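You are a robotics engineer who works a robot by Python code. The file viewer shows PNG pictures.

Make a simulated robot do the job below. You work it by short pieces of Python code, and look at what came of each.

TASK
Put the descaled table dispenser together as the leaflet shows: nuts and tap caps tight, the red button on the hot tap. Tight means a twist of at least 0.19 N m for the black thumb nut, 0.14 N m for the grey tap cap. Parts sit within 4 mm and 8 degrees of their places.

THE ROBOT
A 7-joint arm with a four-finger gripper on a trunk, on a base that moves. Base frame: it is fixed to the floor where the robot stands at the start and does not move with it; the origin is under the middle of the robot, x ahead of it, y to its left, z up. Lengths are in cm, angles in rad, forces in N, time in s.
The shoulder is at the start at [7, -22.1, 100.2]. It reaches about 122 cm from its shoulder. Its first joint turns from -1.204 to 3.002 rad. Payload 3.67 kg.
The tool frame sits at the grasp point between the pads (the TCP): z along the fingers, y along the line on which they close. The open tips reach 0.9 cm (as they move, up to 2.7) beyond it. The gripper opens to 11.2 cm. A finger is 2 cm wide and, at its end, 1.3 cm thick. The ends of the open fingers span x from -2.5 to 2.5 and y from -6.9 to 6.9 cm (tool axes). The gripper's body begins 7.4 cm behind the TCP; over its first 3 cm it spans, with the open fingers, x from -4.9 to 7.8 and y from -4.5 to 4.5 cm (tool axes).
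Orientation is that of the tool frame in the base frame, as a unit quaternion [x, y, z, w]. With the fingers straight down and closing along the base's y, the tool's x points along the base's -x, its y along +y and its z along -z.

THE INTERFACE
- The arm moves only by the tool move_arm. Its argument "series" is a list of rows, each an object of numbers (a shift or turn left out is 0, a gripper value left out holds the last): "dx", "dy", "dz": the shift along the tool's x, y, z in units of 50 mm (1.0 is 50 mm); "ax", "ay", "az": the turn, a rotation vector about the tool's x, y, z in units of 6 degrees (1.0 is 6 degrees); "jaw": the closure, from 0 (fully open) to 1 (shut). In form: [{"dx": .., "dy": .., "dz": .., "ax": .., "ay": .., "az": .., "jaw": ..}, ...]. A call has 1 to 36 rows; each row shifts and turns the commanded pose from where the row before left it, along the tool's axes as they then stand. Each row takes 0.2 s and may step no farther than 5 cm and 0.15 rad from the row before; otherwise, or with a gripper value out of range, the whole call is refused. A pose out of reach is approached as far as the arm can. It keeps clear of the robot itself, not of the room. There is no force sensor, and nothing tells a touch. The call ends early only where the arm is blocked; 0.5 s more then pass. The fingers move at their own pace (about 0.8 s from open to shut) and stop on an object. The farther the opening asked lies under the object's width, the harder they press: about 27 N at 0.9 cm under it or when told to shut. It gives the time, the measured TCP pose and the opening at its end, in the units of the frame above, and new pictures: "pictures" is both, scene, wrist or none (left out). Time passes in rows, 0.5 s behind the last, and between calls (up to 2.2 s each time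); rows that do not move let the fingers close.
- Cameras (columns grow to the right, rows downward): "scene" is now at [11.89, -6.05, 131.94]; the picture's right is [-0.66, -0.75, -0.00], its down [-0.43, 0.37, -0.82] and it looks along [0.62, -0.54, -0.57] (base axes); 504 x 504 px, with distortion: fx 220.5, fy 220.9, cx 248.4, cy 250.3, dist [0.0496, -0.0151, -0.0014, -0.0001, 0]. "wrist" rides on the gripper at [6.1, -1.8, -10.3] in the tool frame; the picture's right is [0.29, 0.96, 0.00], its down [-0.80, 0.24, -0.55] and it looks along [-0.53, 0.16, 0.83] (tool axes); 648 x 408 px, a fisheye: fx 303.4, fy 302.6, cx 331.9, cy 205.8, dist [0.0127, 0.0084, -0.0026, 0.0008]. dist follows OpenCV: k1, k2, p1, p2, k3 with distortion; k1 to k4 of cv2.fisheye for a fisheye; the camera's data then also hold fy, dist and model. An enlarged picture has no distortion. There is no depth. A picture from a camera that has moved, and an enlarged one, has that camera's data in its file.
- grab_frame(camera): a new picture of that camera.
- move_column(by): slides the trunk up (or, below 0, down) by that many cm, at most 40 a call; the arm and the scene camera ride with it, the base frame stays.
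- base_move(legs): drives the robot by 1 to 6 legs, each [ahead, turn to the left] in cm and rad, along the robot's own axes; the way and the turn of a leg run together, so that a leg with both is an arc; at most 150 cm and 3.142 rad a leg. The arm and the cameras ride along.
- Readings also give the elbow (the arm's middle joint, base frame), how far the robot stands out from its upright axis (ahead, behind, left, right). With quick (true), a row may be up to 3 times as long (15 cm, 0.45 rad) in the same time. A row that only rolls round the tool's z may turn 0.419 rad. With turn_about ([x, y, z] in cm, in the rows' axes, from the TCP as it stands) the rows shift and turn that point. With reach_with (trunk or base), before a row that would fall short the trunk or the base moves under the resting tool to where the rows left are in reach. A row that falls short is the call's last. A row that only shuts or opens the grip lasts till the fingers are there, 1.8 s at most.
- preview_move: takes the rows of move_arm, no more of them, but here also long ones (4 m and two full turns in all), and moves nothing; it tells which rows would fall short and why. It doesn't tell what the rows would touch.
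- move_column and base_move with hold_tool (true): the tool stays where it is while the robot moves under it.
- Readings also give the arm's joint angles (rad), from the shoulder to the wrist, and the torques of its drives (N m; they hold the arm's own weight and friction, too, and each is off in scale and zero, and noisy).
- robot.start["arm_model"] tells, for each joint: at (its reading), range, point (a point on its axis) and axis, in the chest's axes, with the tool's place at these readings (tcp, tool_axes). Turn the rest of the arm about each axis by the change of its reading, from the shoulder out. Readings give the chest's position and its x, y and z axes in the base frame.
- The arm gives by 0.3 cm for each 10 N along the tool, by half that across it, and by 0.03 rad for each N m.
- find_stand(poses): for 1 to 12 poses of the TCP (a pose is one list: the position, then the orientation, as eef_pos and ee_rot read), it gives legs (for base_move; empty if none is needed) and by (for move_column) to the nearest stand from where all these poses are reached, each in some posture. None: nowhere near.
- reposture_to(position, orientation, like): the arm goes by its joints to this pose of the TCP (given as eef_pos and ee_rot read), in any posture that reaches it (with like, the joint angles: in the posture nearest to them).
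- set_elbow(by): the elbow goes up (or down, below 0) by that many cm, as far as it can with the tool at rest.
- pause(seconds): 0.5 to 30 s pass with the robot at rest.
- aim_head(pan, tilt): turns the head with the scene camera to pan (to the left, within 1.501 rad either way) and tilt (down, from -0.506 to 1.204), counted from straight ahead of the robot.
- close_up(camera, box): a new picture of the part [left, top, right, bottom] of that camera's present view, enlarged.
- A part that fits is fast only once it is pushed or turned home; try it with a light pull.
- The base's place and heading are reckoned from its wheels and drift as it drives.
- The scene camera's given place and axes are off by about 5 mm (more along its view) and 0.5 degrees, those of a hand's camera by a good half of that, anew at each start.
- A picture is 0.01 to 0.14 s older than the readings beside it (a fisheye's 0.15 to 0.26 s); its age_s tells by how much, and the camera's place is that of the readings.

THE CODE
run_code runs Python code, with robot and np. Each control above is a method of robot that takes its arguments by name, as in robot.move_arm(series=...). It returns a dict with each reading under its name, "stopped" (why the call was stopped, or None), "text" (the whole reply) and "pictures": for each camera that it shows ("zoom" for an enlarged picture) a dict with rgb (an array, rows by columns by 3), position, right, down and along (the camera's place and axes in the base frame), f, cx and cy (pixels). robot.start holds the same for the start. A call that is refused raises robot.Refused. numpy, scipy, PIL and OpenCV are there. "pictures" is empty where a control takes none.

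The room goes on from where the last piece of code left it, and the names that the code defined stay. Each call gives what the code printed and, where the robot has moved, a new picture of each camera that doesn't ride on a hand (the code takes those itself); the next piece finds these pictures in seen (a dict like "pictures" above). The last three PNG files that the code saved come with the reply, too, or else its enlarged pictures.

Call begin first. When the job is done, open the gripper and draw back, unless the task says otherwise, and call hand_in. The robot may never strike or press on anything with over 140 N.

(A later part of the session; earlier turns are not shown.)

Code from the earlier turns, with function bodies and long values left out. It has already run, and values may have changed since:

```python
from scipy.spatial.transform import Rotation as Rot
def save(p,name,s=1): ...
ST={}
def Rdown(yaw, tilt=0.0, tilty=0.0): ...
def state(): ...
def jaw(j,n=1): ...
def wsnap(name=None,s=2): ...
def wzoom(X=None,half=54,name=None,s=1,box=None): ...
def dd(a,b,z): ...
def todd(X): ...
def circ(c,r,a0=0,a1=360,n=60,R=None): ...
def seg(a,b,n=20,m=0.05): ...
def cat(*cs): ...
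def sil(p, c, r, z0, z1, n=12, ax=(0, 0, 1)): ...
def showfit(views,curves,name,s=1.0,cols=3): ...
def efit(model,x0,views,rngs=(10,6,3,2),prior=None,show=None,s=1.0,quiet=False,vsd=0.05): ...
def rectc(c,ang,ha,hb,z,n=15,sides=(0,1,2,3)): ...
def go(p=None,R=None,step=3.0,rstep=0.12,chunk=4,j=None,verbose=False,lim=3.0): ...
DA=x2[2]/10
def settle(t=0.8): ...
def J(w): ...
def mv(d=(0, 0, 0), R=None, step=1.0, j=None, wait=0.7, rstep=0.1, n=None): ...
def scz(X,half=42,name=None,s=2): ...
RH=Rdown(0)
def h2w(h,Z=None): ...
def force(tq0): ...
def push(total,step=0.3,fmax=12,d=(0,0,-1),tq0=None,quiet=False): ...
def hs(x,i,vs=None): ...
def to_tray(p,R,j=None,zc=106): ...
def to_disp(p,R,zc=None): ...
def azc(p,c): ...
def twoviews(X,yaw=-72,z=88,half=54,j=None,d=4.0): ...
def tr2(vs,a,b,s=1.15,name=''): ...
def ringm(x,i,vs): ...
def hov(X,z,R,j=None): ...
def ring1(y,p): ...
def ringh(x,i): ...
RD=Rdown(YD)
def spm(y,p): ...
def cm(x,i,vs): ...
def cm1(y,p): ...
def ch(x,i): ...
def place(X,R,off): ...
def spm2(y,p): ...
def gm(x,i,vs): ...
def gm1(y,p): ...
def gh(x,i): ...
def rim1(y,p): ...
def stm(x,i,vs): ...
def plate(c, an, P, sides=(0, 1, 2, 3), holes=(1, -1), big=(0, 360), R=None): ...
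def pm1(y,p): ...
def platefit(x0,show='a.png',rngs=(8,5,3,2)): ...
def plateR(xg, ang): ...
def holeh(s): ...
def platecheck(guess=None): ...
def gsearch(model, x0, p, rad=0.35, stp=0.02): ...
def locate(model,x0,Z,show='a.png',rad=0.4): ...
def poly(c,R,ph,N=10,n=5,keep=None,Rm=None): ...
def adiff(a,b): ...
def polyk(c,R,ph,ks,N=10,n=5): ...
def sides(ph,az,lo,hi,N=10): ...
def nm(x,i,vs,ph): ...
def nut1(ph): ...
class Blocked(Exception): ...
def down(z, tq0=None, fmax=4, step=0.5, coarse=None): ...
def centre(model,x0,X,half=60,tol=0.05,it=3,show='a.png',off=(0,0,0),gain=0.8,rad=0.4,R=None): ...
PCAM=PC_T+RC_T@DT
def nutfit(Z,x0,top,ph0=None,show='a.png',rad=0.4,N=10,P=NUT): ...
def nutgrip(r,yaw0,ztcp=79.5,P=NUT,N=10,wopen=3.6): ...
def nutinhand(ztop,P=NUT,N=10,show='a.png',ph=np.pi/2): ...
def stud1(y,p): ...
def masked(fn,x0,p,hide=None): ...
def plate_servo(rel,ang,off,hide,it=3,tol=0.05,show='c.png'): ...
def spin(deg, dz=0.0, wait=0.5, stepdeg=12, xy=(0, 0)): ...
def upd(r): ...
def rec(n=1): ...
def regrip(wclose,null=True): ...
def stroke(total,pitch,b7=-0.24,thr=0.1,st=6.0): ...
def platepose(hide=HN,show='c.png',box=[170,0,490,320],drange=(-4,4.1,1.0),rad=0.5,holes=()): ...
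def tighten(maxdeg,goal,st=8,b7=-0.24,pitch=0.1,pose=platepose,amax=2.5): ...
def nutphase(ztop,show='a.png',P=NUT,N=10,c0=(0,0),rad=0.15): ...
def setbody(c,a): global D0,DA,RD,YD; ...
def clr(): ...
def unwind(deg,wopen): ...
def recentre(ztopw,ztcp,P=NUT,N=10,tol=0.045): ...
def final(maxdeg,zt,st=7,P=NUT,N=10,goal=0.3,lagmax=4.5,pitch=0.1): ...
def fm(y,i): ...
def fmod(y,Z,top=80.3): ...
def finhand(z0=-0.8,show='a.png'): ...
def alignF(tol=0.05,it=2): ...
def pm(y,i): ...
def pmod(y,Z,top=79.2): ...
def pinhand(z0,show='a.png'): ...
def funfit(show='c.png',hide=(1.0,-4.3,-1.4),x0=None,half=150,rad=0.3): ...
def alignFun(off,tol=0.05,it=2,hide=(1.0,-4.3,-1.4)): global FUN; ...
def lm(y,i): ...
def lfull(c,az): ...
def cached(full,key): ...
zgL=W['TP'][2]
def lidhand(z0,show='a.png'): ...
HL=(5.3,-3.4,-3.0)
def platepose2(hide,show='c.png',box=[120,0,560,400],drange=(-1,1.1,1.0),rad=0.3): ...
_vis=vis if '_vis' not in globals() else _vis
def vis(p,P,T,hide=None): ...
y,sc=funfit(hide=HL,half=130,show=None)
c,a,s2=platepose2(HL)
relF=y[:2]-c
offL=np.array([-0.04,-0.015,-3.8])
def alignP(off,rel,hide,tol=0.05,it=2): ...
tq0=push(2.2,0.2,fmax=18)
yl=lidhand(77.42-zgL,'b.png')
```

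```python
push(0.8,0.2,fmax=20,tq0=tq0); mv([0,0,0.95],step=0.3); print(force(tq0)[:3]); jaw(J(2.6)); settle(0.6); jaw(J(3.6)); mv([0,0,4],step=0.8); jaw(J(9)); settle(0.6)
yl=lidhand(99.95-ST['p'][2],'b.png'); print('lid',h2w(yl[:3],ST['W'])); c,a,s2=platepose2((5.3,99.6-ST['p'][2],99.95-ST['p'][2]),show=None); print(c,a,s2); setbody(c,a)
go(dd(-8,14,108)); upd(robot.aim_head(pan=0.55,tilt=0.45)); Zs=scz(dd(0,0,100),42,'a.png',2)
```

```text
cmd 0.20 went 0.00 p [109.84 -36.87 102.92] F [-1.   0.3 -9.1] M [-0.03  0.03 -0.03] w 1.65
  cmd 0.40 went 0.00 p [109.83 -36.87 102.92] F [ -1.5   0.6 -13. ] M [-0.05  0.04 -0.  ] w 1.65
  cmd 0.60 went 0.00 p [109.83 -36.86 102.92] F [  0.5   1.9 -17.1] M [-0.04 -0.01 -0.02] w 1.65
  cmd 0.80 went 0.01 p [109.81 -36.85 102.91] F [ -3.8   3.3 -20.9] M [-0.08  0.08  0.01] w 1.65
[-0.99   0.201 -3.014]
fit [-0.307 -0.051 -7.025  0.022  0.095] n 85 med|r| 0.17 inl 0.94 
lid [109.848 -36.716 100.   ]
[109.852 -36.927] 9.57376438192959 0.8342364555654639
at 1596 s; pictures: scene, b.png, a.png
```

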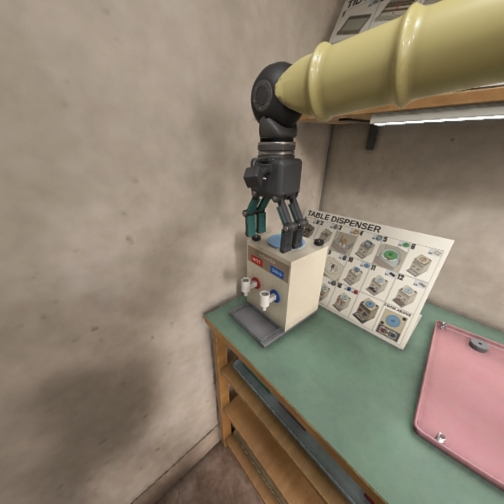

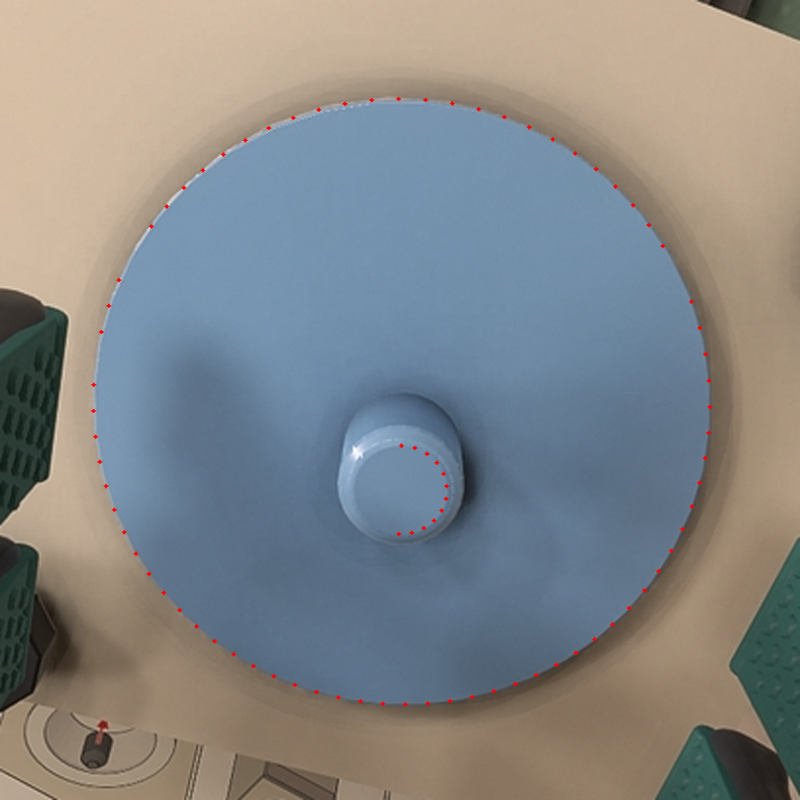

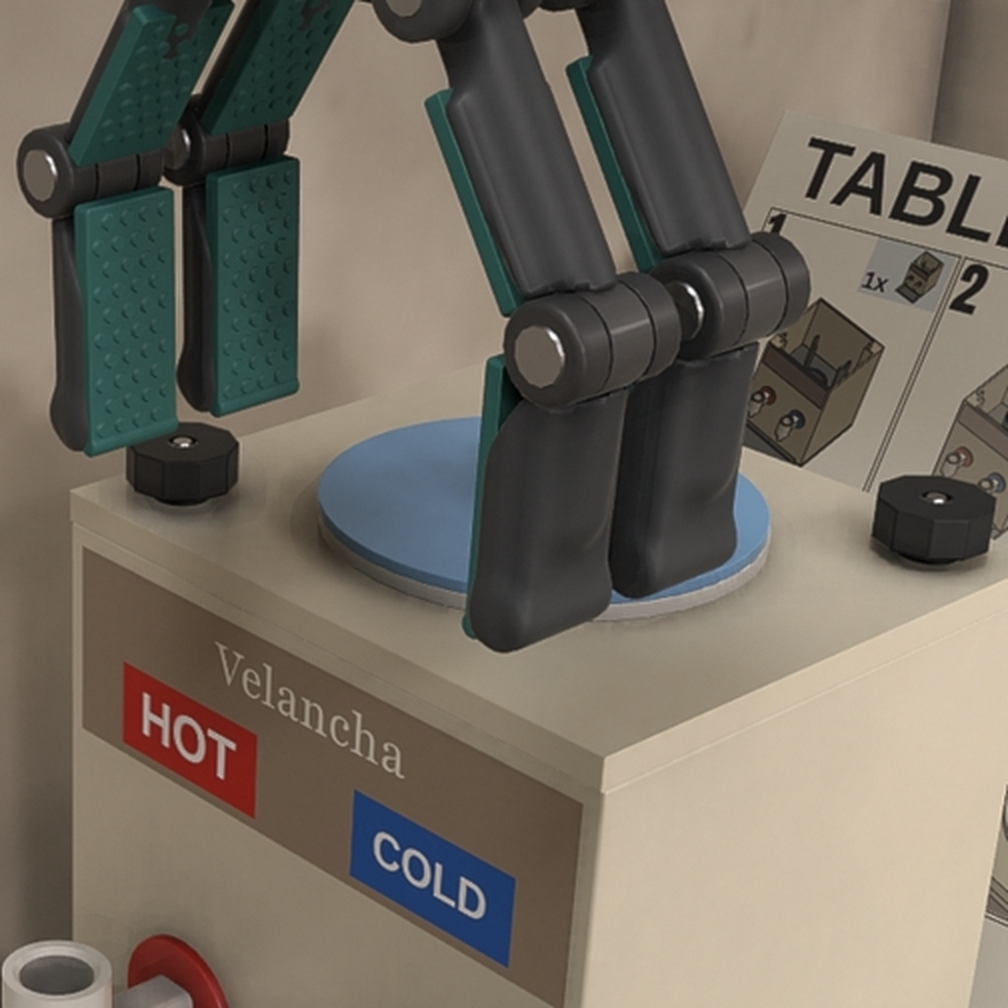

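```python
vf=[]
for a_,b_ in((-4,17),(4,15)):
    go(dd(a_,b_,100),RD,j=0); go(dd(a_,b_,95)); settle(); W=wsnap(); Z=wzoom(dd(0,11.5,81),130); Z['W']=W; vf.append(Z)
save(np.hstack([v['rgb'] for v in vf]),'c.png',1.15); state(); print(clr())
Zs=scz(dd(0,11.5,83),42,'a.png',2)
```

```text
t 1602.3 p [111.46 -21.37  95.09] yaw -80.34 zaxis [ 0.  0. -1.] w 11.19 
  q [ 2.327 -0.155  1.279  1.47  -0.757 -1.33   1.74 ] tq [ 36.17  18.84  12.44 -14.18   0.15   0.16  -0.26] elbow [66.29, -34.78, 126.02] chest [53.83, 9.69, 92.08]
12.909094041754024
at 1602 s; pictures: scene, c.png, a.png
```

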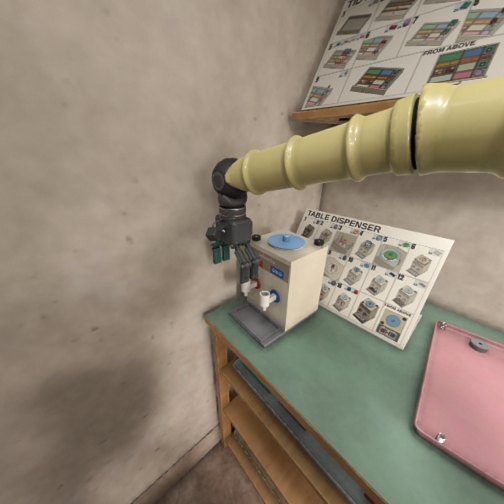

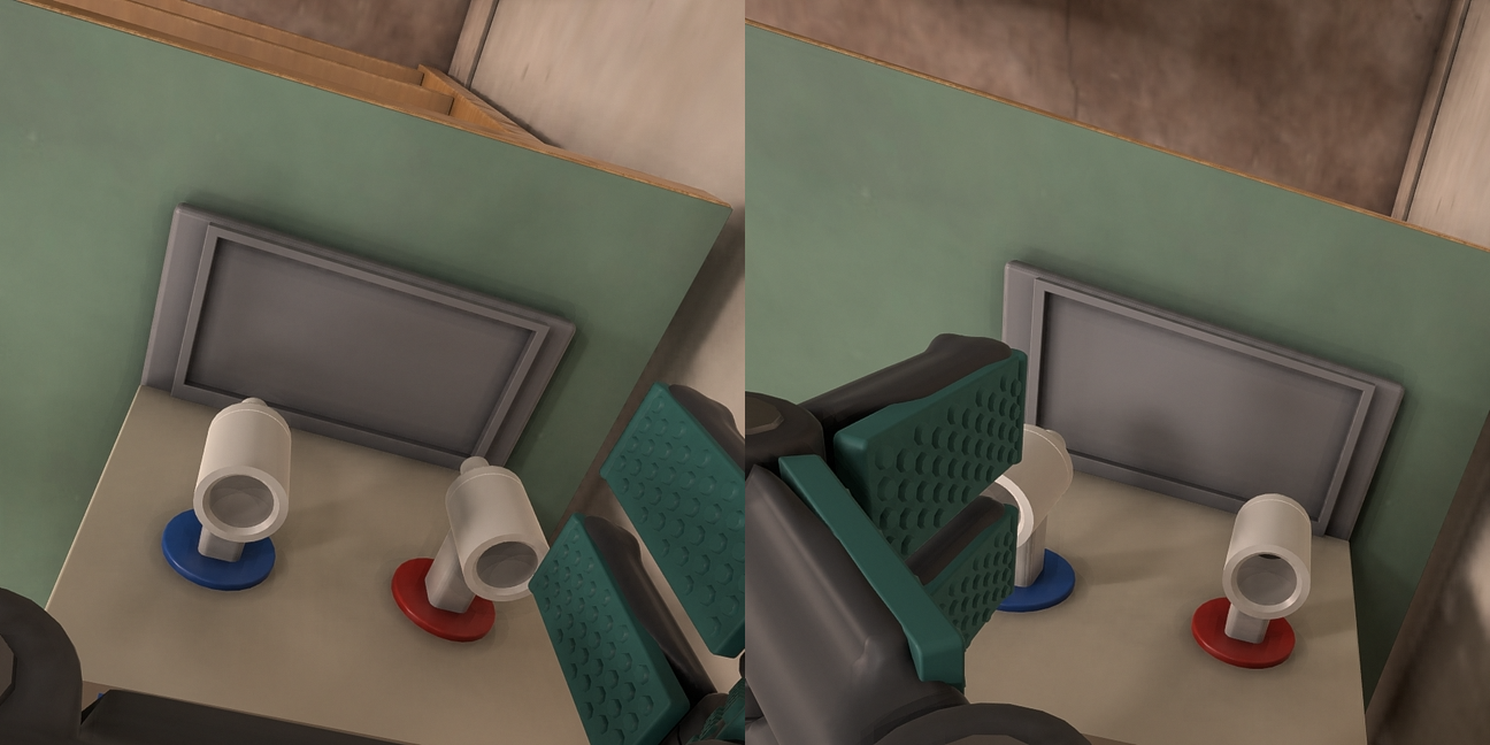

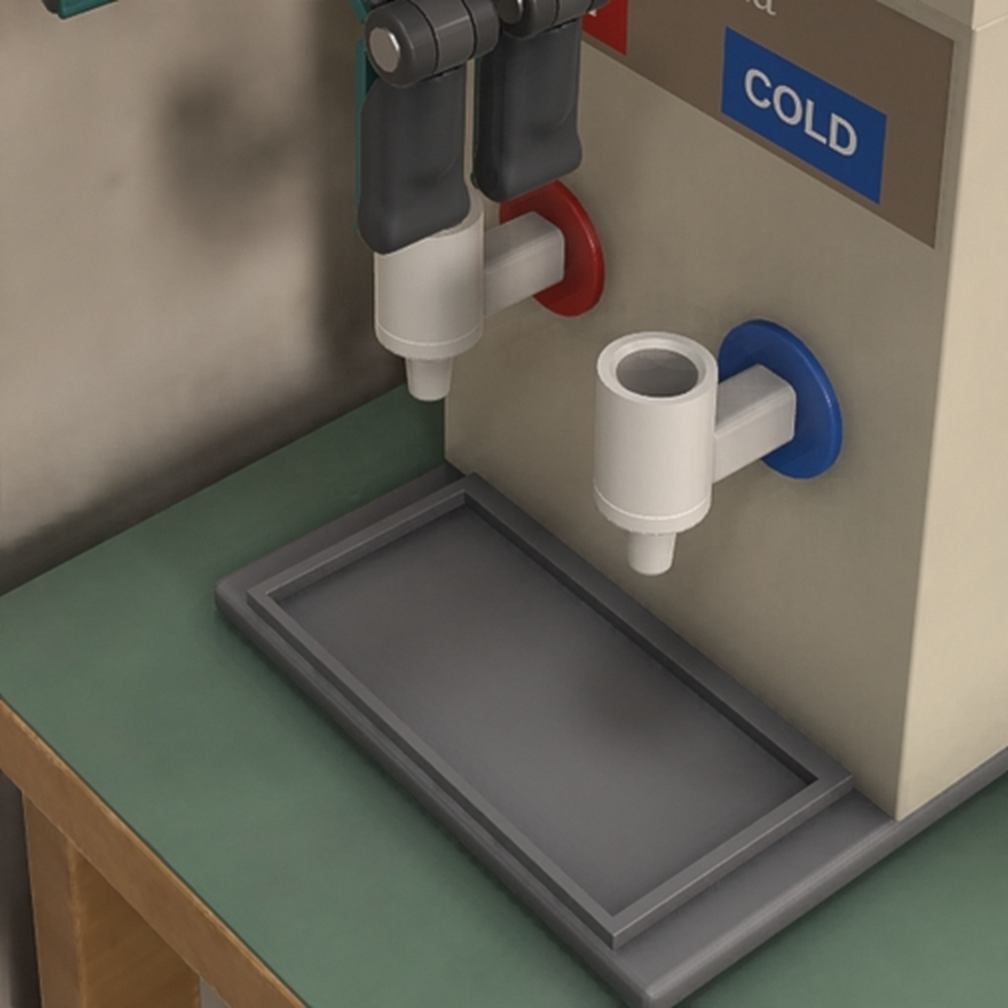

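```python
for nm,a_,b_ in(('front-left',(217,238),(1045,293)),('front-right',(536,331),(1364,391)),('rear-right',(477,455),(1312,519)),('hot top',(503,565),(1266,579))):
    X=tr2(vf,a_,b_,name=nm); print('    ',todd(X))
def frm(y,i):
    Z=vf[i]; c=dd(y[0],y[1],0); an=DA+y[2]/10
    parts=[rectc(c,an,y[3],y[4],y[5],20)]
    P,T=cat(*parts); ok=Z.setdefault('okf',None)
    if ok is None:
        ok=vis(Z,P,T)
        for s in(1,-1):
            for z in np.linspace(84,89.4,8):
                n=dd(4*s,11.46,z); cp=Z['position']; t=(z-cp[2])/(P[:,2]-cp[2]); Q=cp+(P-cp)*t[:,None]; ok&=np.hypot(*(Q-n)[:,:2].T)>1.4
        Z['okf']=ok
    return P[ok],T[ok]
yFr=efit(frm,[0,11.5,0,6.7,3.2,77.7],vf,(10,6,3,2),show='a.png')
def tpm(y,i):
    Z=vf[i]; parts=[]
    for s in((1,-1) if i==0 else (1,)):
        c=dd(y[0]+s*y[1],y[2],y[3]); az=azc(Z,c[:2])
        parts+=[circ(c,y[4],az+90,az+270,14),circ(c,y[5],n=20),circ(c-[0,0,y[6]],y[4],az-60,az+60,12),sil(Z,c[:2],y[4],y[3]-3.2,y[3]-0.3,8)]
    return cat(*parts)
yT=efit(tpm,[0,4,11.46,89.4,1.3,1.05,3.6],vf,(10,6,3,2),show='b.png')
go(dd(0,16,104),j=0)
to_tray(np.array([43,-72,92]),Rdown(-72),j=0)
DX=np.array([41.5,-75.5,78]); vs=twoviews(DX,z=90,half=130,d=5,j=0)
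save(np.hstack([v['rgb'] for v in vs]),'c.png',1.15)
```

```text
front-left [100.934 -23.694  77.482] [0.023 0.023]
     [-6.593 14.532 77.482]
front-right [114.03  -21.363  77.446] [0.016 0.016]
     [ 6.708 14.652 77.446]
rear-right [114.402 -26.912  79.051] [0.151 0.151]
     [ 6.152  9.119 79.051]
hot top [111.91  -25.051  89.104] [0.034 0.034]
     [ 4.005 11.368 89.104]
fit [ 0.262 11.448  0.04   6.846  3.235 77.596] n 121 med|r| 0.04 inl 1.00 vshift 0.013
fit [ 0.047  3.98  11.455 89.254  1.298  0.887  3.306] n 170 med|r| 0.24 inl 0.86 vshift 0.008
at 1617 s; pictures: scene, a.png, b.png, c.png
```

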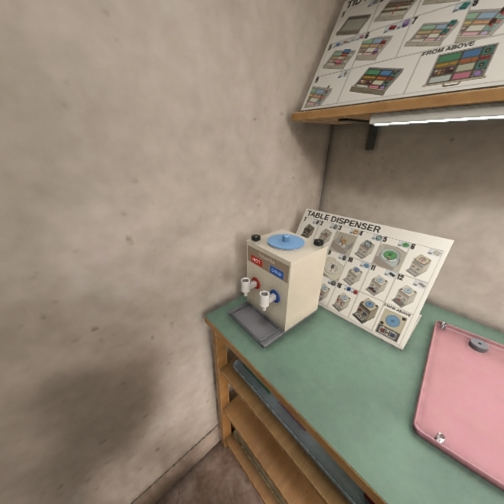

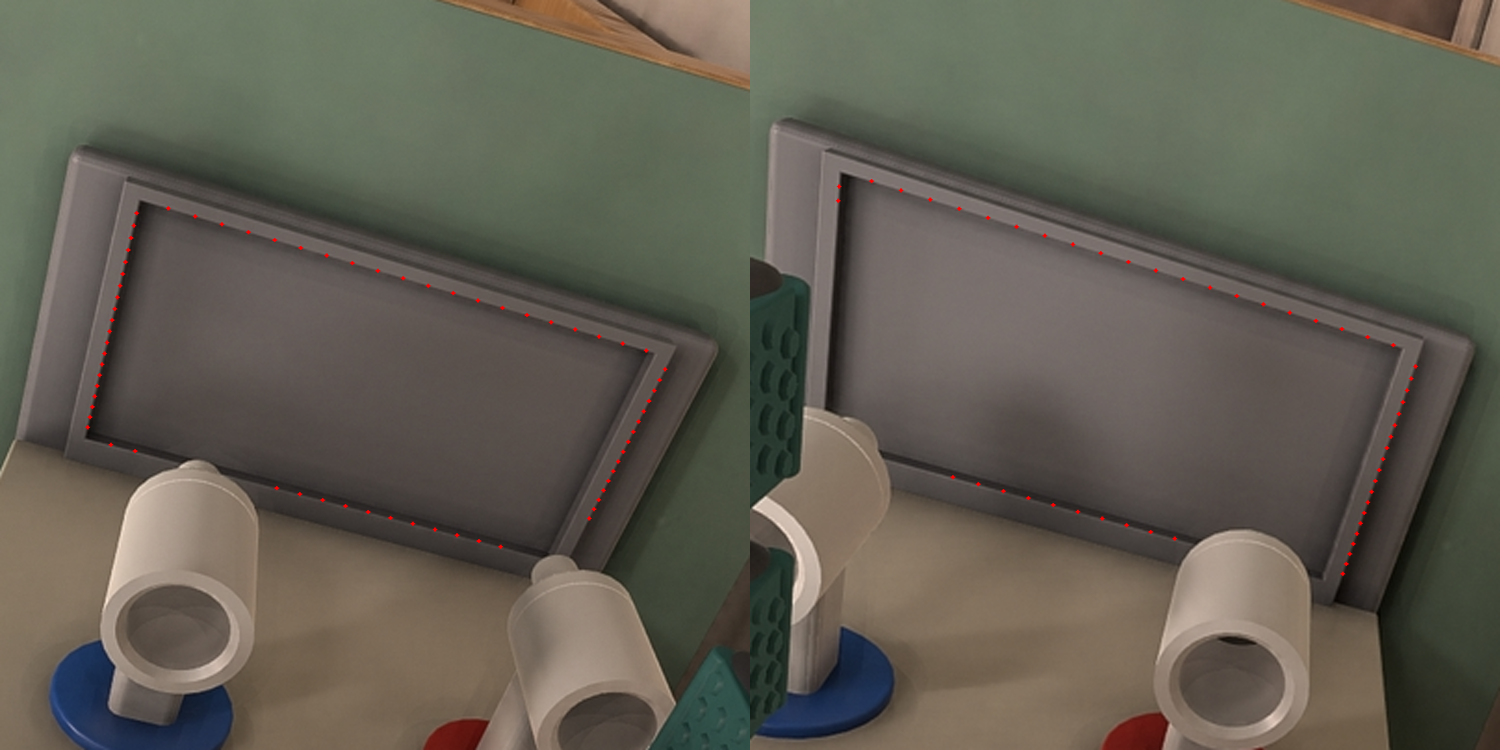

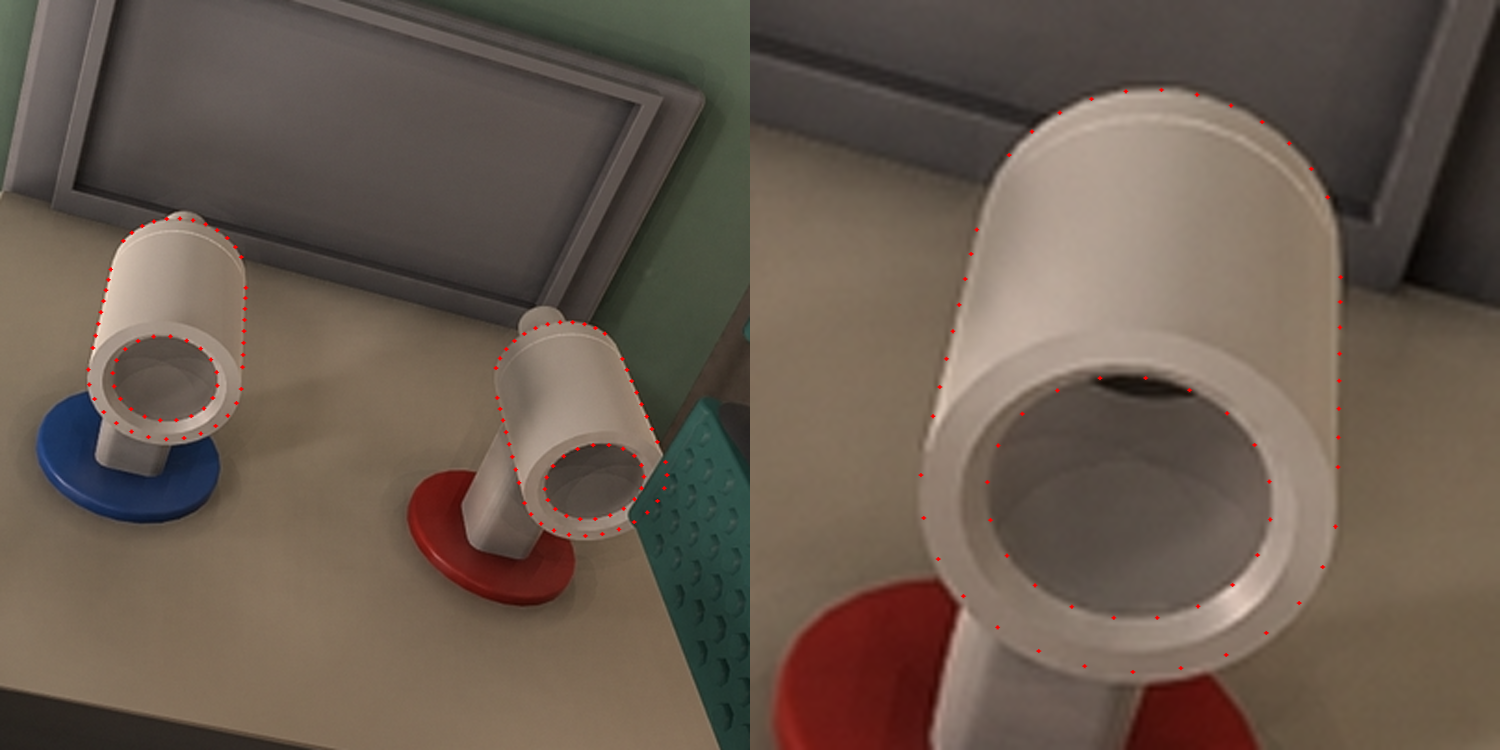

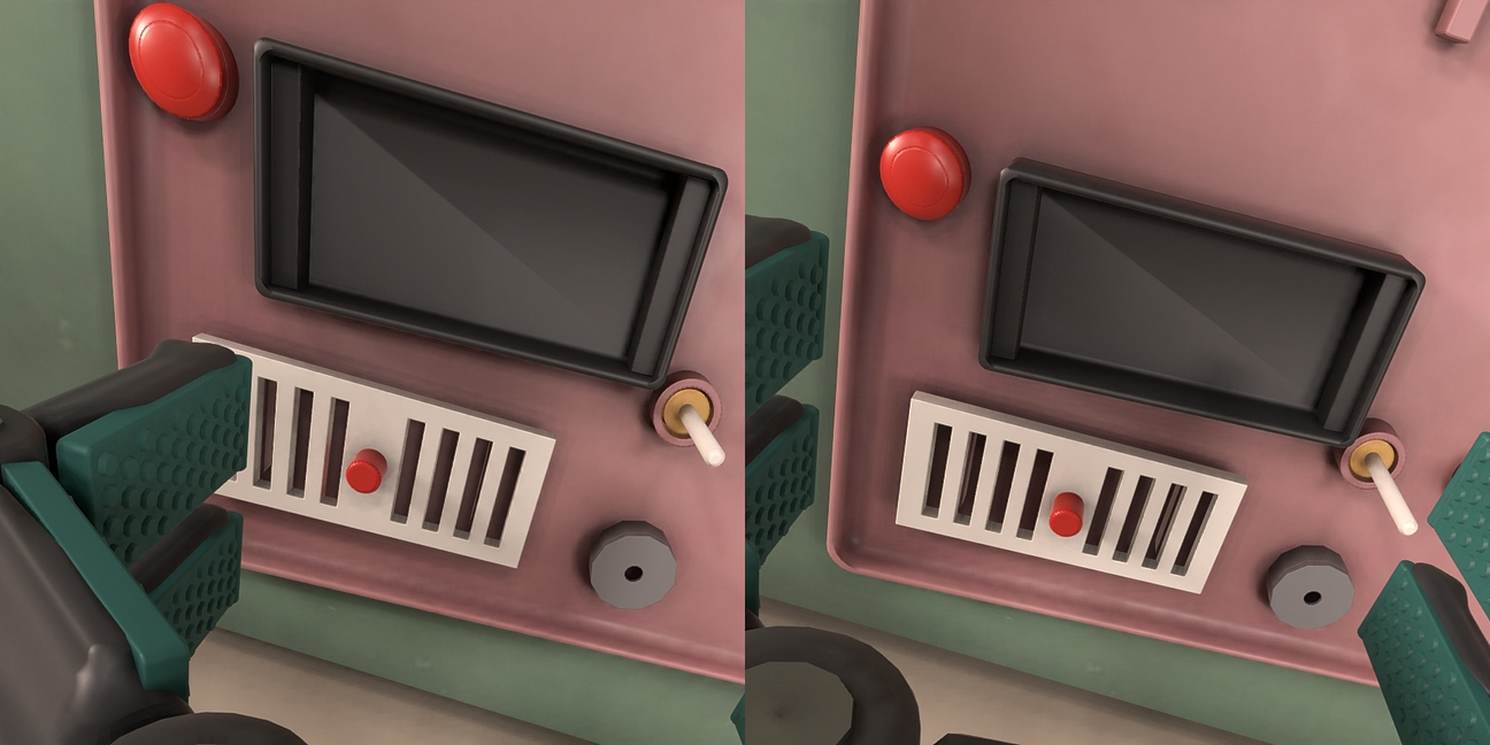

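```python
K={}
for nm,a_,b_ in(('rim far-left',(263,45),(1008,174)),('rim far-right',(721,177),(1420,279)),('rim near-left',(262,291),(985,362)),('rim near-right',(657,383),(1350,442)),
 ('ledgeL inner far',(301,64),(1039,187)),('ledgeL inner near',(297,290),(1015,359)),('floor L far',(316,80),(1048,190)),('floor R near',(624,361),(1313,411)),('ledgeR inner far',(687,177),(1386,273)),('ledgeR inner near',(632,370),(1323,426)),
 ('grille far-right',(556,439),(1247,486)),('grille near-right',(516,568),(1200,593)),('grille far-left',(193,341),(913,398)),('knob top',(363,476),(1065,522)),('capB hole',(633,573),(1312,597)),('stem top',(715,458),(1409,527)),('seal',(686,411),(1372,461)),('red',(170,60),(915,174))):
    K[nm]=tr2(vs,a_,b_,name=nm)
for p_,q_ in(('rim far-left','rim far-right'),('rim near-left','rim near-right'),('rim far-left','rim near-left'),('rim far-right','rim near-right'),('grille far-left','grille far-right'),('grille far-right','grille near-right')):
    d=K[q_]-K[p_]; print(p_,q_,np.linalg.norm(d[:2]).round(2),np.degrees(np.arctan2(d[1],d[0])).round(1))
upd(robot.aim_head(pan=-0.4,tilt=0.65)); go(np.array([52,-62,95.])); Zs=scz(DX,42,'a.png',2)
```

```text
rim far-left [ 34.597 -71.334  78.457] [0.019 0.019]
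rim far-right [ 46.087 -66.711  78.563] [0.009 0.009]
rim near-left [ 36.683 -76.805  78.168] [0.041 0.041]
rim near-right [ 48.296 -71.972  78.466] [0.01 0.01]
ledgeL inner far [ 35.474 -71.156  78.256] [0.032 0.032]
ledgeL inner near [ 37.463 -76.299  77.787] [0.021 0.021]
floor L far [ 35.707 -71.276  77.408] [0.009 0.009]
floor R near [ 47.42  -72.298  76.5  ] [0.015 0.015]
ledgeR inner far [ 45.41  -67.189  77.902] [0.02 0.02]
ledgeR inner near [ 47.563 -72.246  77.622] [0.02 0.02]
grille far-right [ 46.755 -75.517  78.049] [0.032 0.032]
grille near-right [ 48.553 -80.687  77.818] [0.001 0.001]
grille far-left [ 35.3   -79.629  77.691] [0.064 0.064]
knob top [ 41.882 -80.061  79.067] [0.009 0.009]
capB hole [ 52.585 -78.313  77.608] [0.013 0.013]
stem top [ 50.23  -72.312  81.578] [0.001 0.001]
seal [ 49.922 -72.229  77.734] [0.025 0.025]
red [ 32.326 -73.134  77.444] [0.011 0.011]
rim far-left rim far-right 12.38 21.9
rim near-left rim near-right 12.58 22.6
rim far-left rim near-left 5.86 -69.1
rim far-right rim near-right 5.71 -67.2
grille far-left grille far-right 12.17 19.7
grille far-right grille near-right 5.47 -70.8
at 1620 s; pictures: scene, a.png
```

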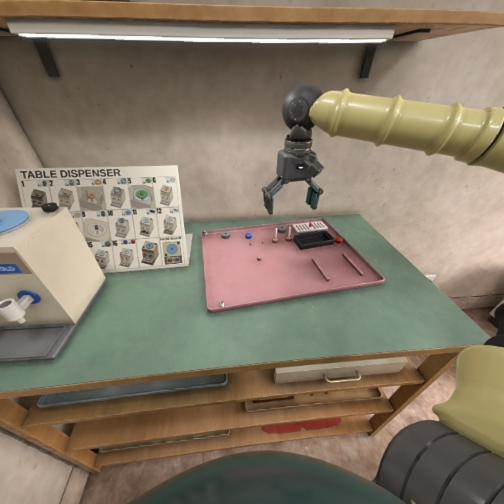

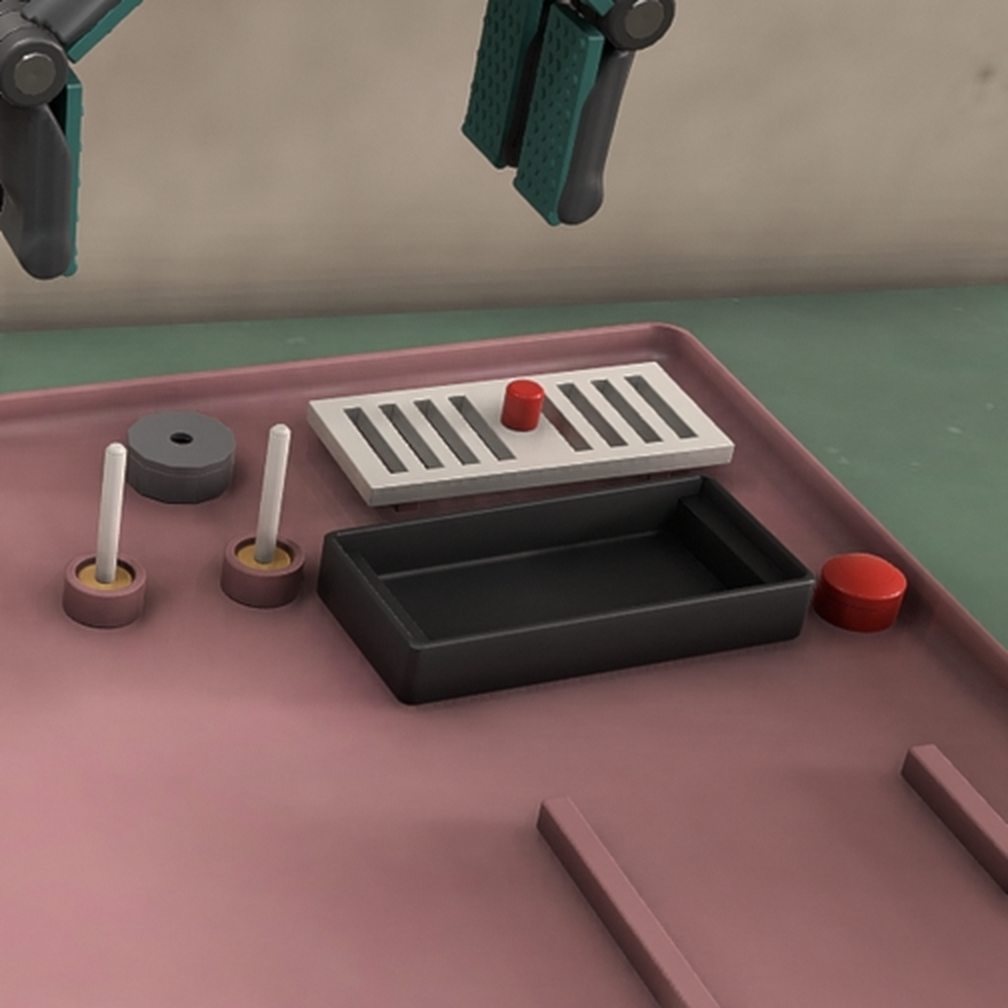

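```python
def boxsil(Z,c,R,ha,hb,h,n=16,sel=None,m=0.08):
    # outline of a box; c = centre of its top face
    parts=[]; cl=R.T@(Z['position']-c); out=[]
    for k,(ax,s) in enumerate(((0,1),(0,-1),(1,1),(1,-1))):
        H=(ha,hb); o=(s*cl[ax]>H[ax]) if sel is None else sel[k]; out.append(o)
        A=np.zeros(3);B=np.zeros(3); A[ax]=B[ax]=s*H[ax]; A[1-ax]=-H[1-ax]; B[1-ax]=H[1-ax]; A[2]=B[2]=-h if o else 0
        parts.append(seg(c+R@A,c+R@B,n*(2 if ax else 1),m))
    return cat(*parts),out
Rz=lambda a:Rot.from_euler('z',a).as_matrix()
c0=np.mean([K[k] for k in K if k.startswith('rim')],0)
sels=[boxsil(v,c0,Rz(np.radians(22.3)),6.45,3.05,2.0)[1] for v in vs]; print(sels)
yD=efit(lambda y,i:boxsil(vs[i],np.array([y[0],y[1],y[2]]),Rz(y[3]/10),y[4],y[5],y[2]-76.42,sel=sels[i])[0],[c0[0],c0[1],78.4,np.radians(22.3)*10,6.45,3.05],vs,(10,6,3,2),show='a.png')
print(np.degrees(yD[3]/10))
g0=np.array([41.9,-80.1,77.9]); selg=[boxsil(v,g0,Rz(np.radians(19.5)),6.1,2.73,0.5)[1] for v in vs]
def gm(y,i):
    P,T=cat(rectc(y[:2],y[3]/10,y[4],y[5],y[2],20),circ([y[0],y[1],y[6]],y[7],-200,-20,10))
    ok=vs[i].setdefault('okg',vis(vs[i],P,T)); return P[ok],T[ok]
yG=efit(gm,[*g0,np.radians(19.5)*10,6.1,2.73,79.0,0.5],vs,(8,5,3,2),show='b.png'); print(np.degrees(yG[3]/10))
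```

```text
[[np.False_, np.False_, np.False_, np.False_], [np.False_, np.False_, np.True_, np.False_]]
fit [ 41.404 -71.472  79.531   3.826   6.046   2.824] n 192 med|r| 0.08 inl 0.99 vshift 0.114
21.92188903391048
fit [ 41.9   -80.055  77.917   3.272   6.094   2.697  79.121   0.591] n 150 med|r| 0.04 inl 1.00 vshift 0.005
18.748617407363128
at 1620 s; pictures: a.png, b.png
```

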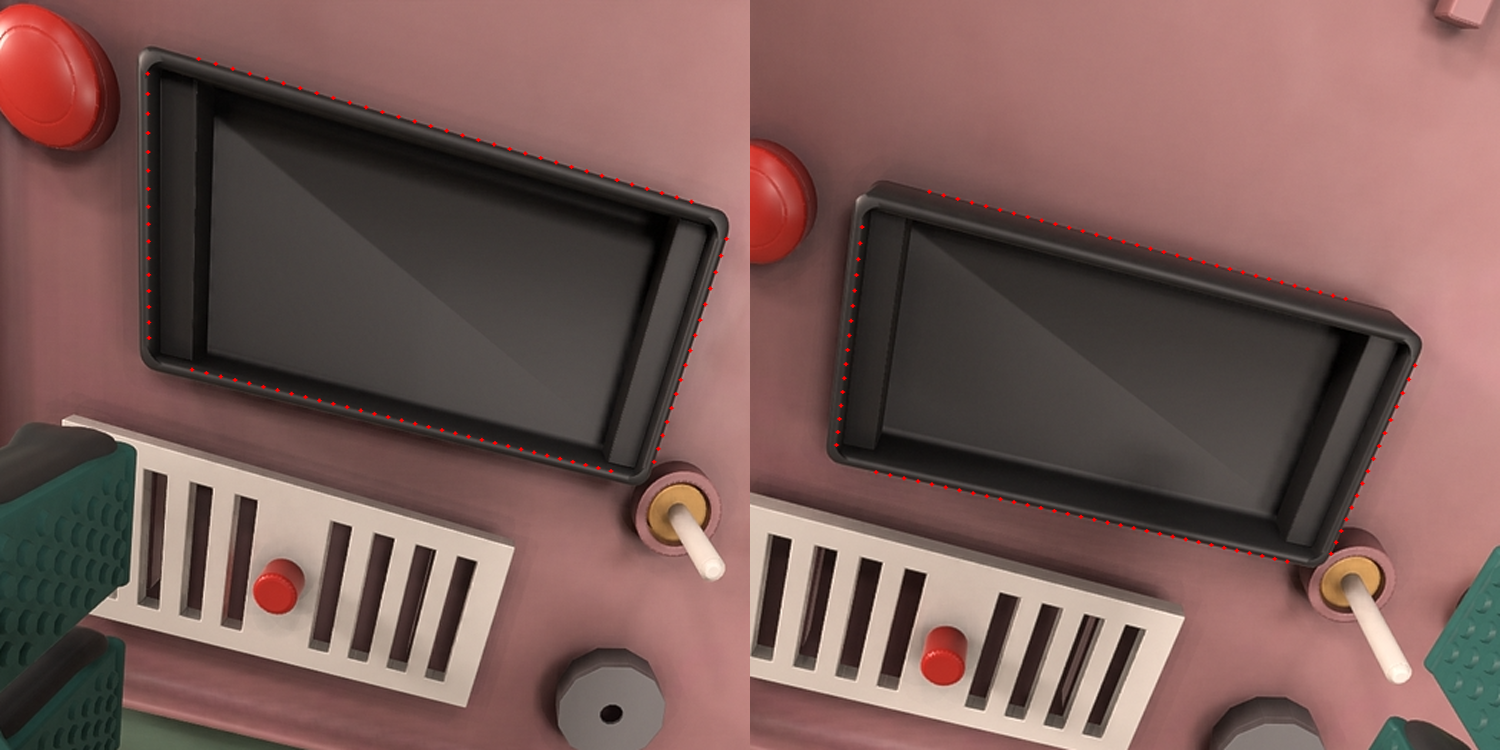

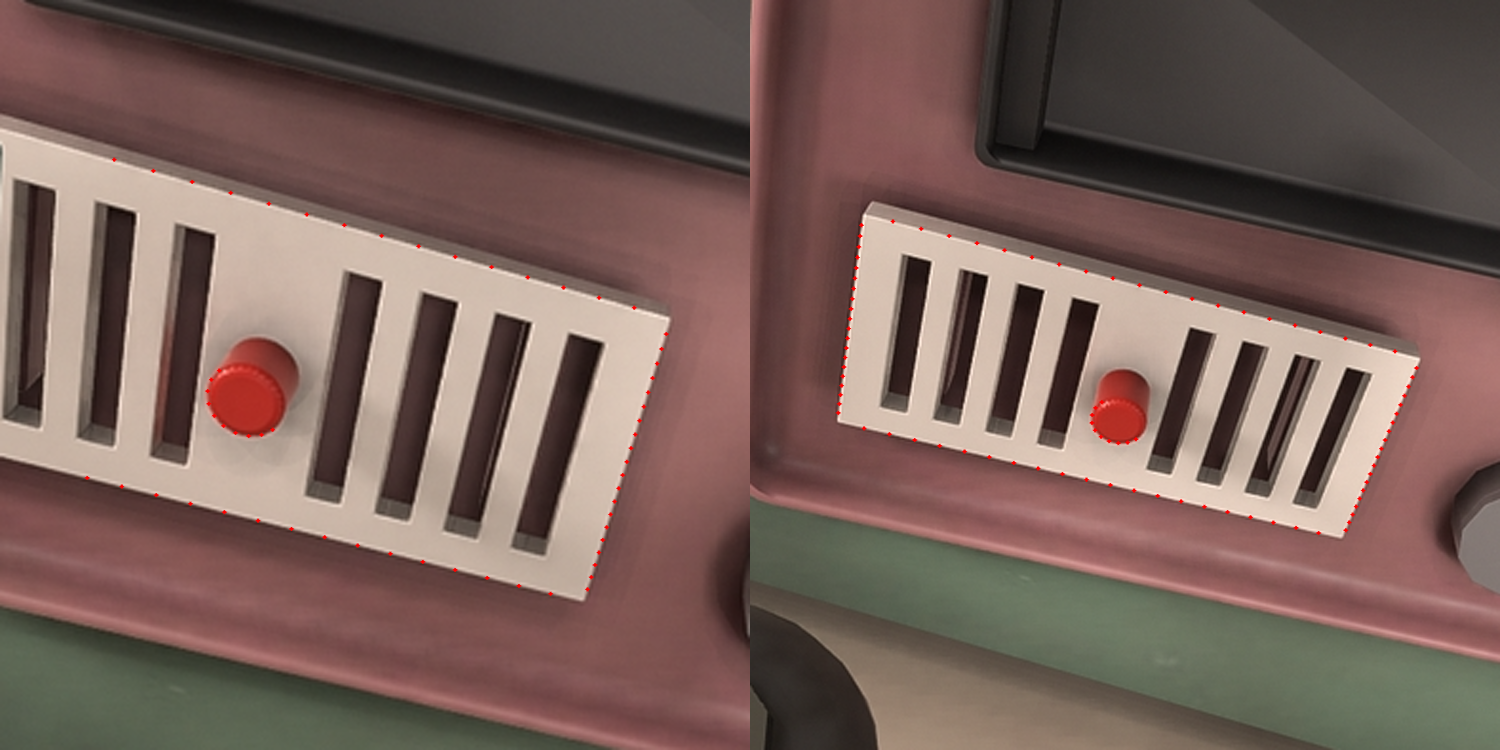

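```python
def binview(v,fn):
    q={k:v[k] for k in v if k not in('sm1',) and not k.startswith('ok')}; m=fn(v['rgb'].astype(float)); q['rgb']=np.repeat((m*200).astype(np.uint8)[...,None],3,2); return q
dark=lambda I:np.clip(((I[...,0]-I[...,1])/(I[...,0]+I[...,1]+10)-0.03)/0.1,0,1)
vb=[binview(v,dark) for v in vs]
yD=efit(lambda y,i:boxsil(vs[i],np.array([y[0],y[1],y[2]]),Rz(y[3]/10),y[4],y[5],y[2]-76.42,sel=sels[i])[0],[c0[0],c0[1],78.4,np.radians(22.3)*10,6.45,3.05],vb,(10,6,3,2),prior=[9,9,0.1,9,9,9],show='a.png')
print(np.degrees(yD[3]/10))
showfit(vs,[boxsil(vs[i],yD[:3],Rz(yD[3]/10),yD[4],yD[5],yD[2]-76.42,sel=sels[i])[0][0] for i in(0,1)],'b.png')
```

```text
fit [ 41.457 -71.818  78.422   3.828   6.427   3.044] n 160 med|r| 0.12 inl 0.97 vshift 0.117
21.93226411175347
at 1620 s; pictures: a.png, b.png
```

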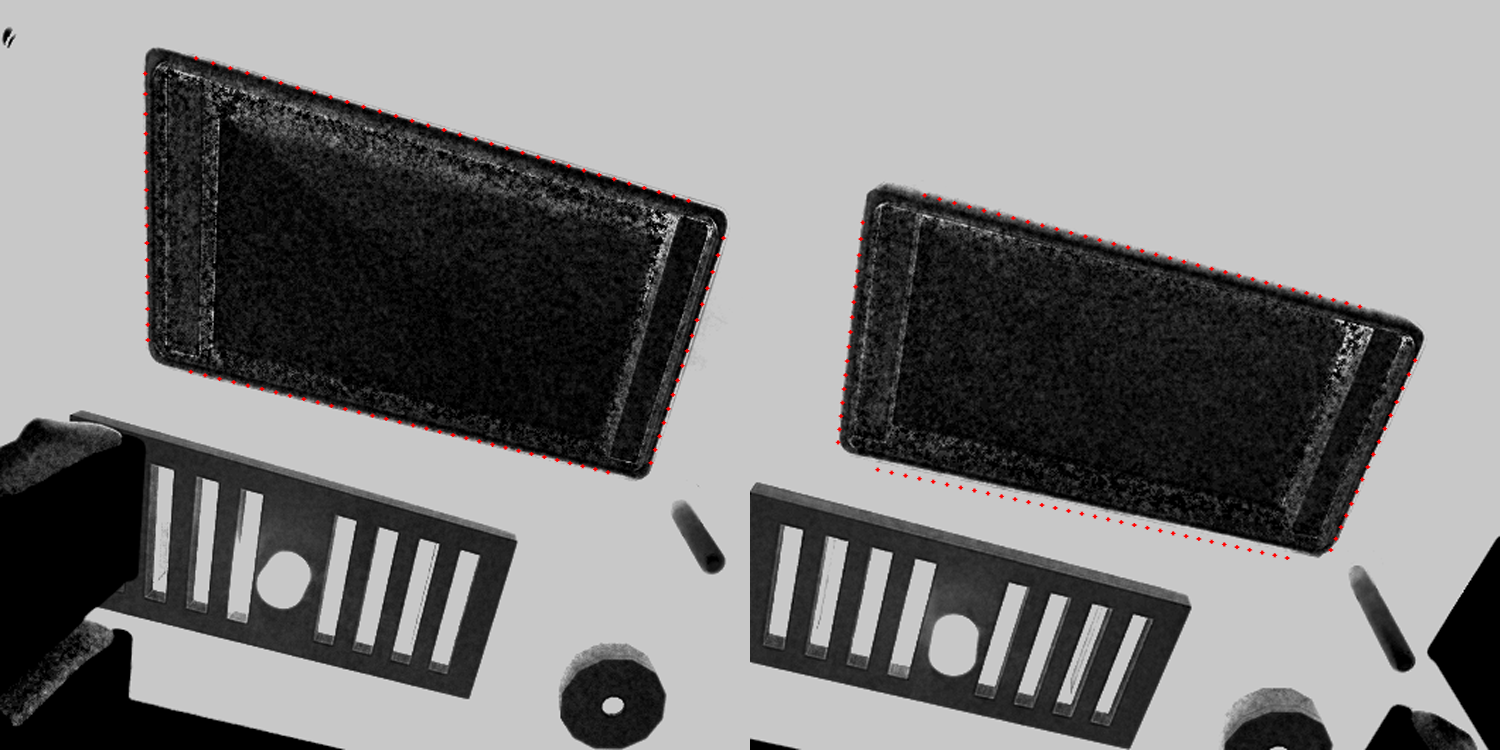

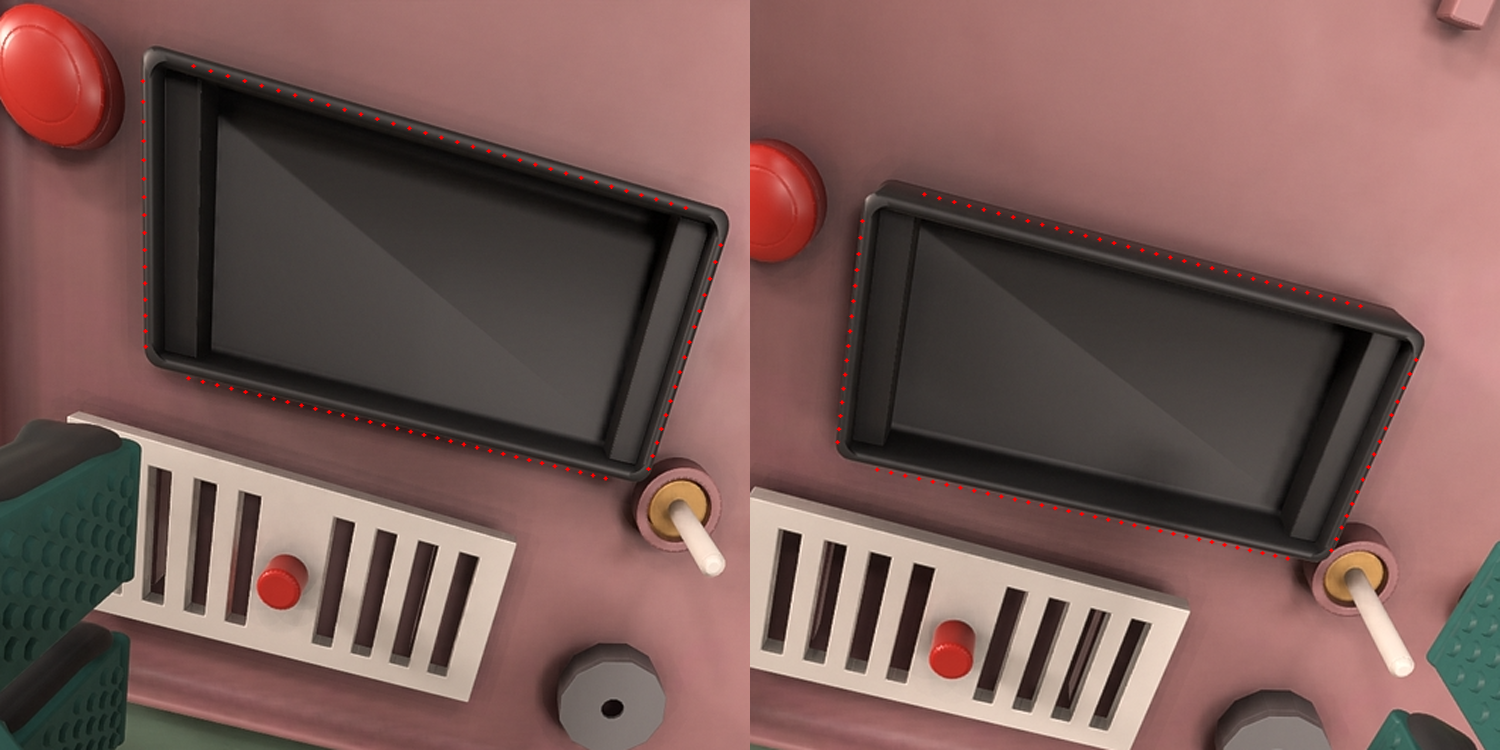

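```python
yD=efit(lambda y,i:boxsil(vs[i],np.array([y[0],y[1],y[2]]),Rz(y[3]/10),y[4],y[5],y[6],sel=sels[i])[0],[41.42,-71.66,78.4,3.83,6.5,3.08,1.95],vs,(3,2,2),prior=[9,9,0.05,9,9,9,0.1],show='a.png',vsd=0.005)
angD=np.degrees(yD[3]/10); eD=Rz(yD[3]/10)
gp=yD[:3]+eD[:,1]*(yD[5]-0.15)
go([gp[0],gp[1],92],Rdown(angD),j=J(4)); go([gp[0],gp[1],84.5]); settle(); W=wsnap('b.png',2); state(); print(clr())
```

```text
fit [ 41.411 -71.646  78.405   3.819   6.477   3.032   1.892] n 191 med|r| 0.11 inl 0.99 vshift 0.002
t 1626.6 p [ 40.16 -68.95  84.29] yaw 21.79 zaxis [ 0.004  0.009 -1.   ] w 3.95 
  q [ 2.257  1.335  1.07   1.916 -1.363 -1.681 -0.89 ] tq [ 25.87 -23.36  18.32  -5.15   0.08   0.15  -0.25] elbow [0.17, -42.71, 100.68] chest [53.66, 9.55, 92.27]
13.541249819512537
at 1627 s; pictures: scene, a.png, b.png
```

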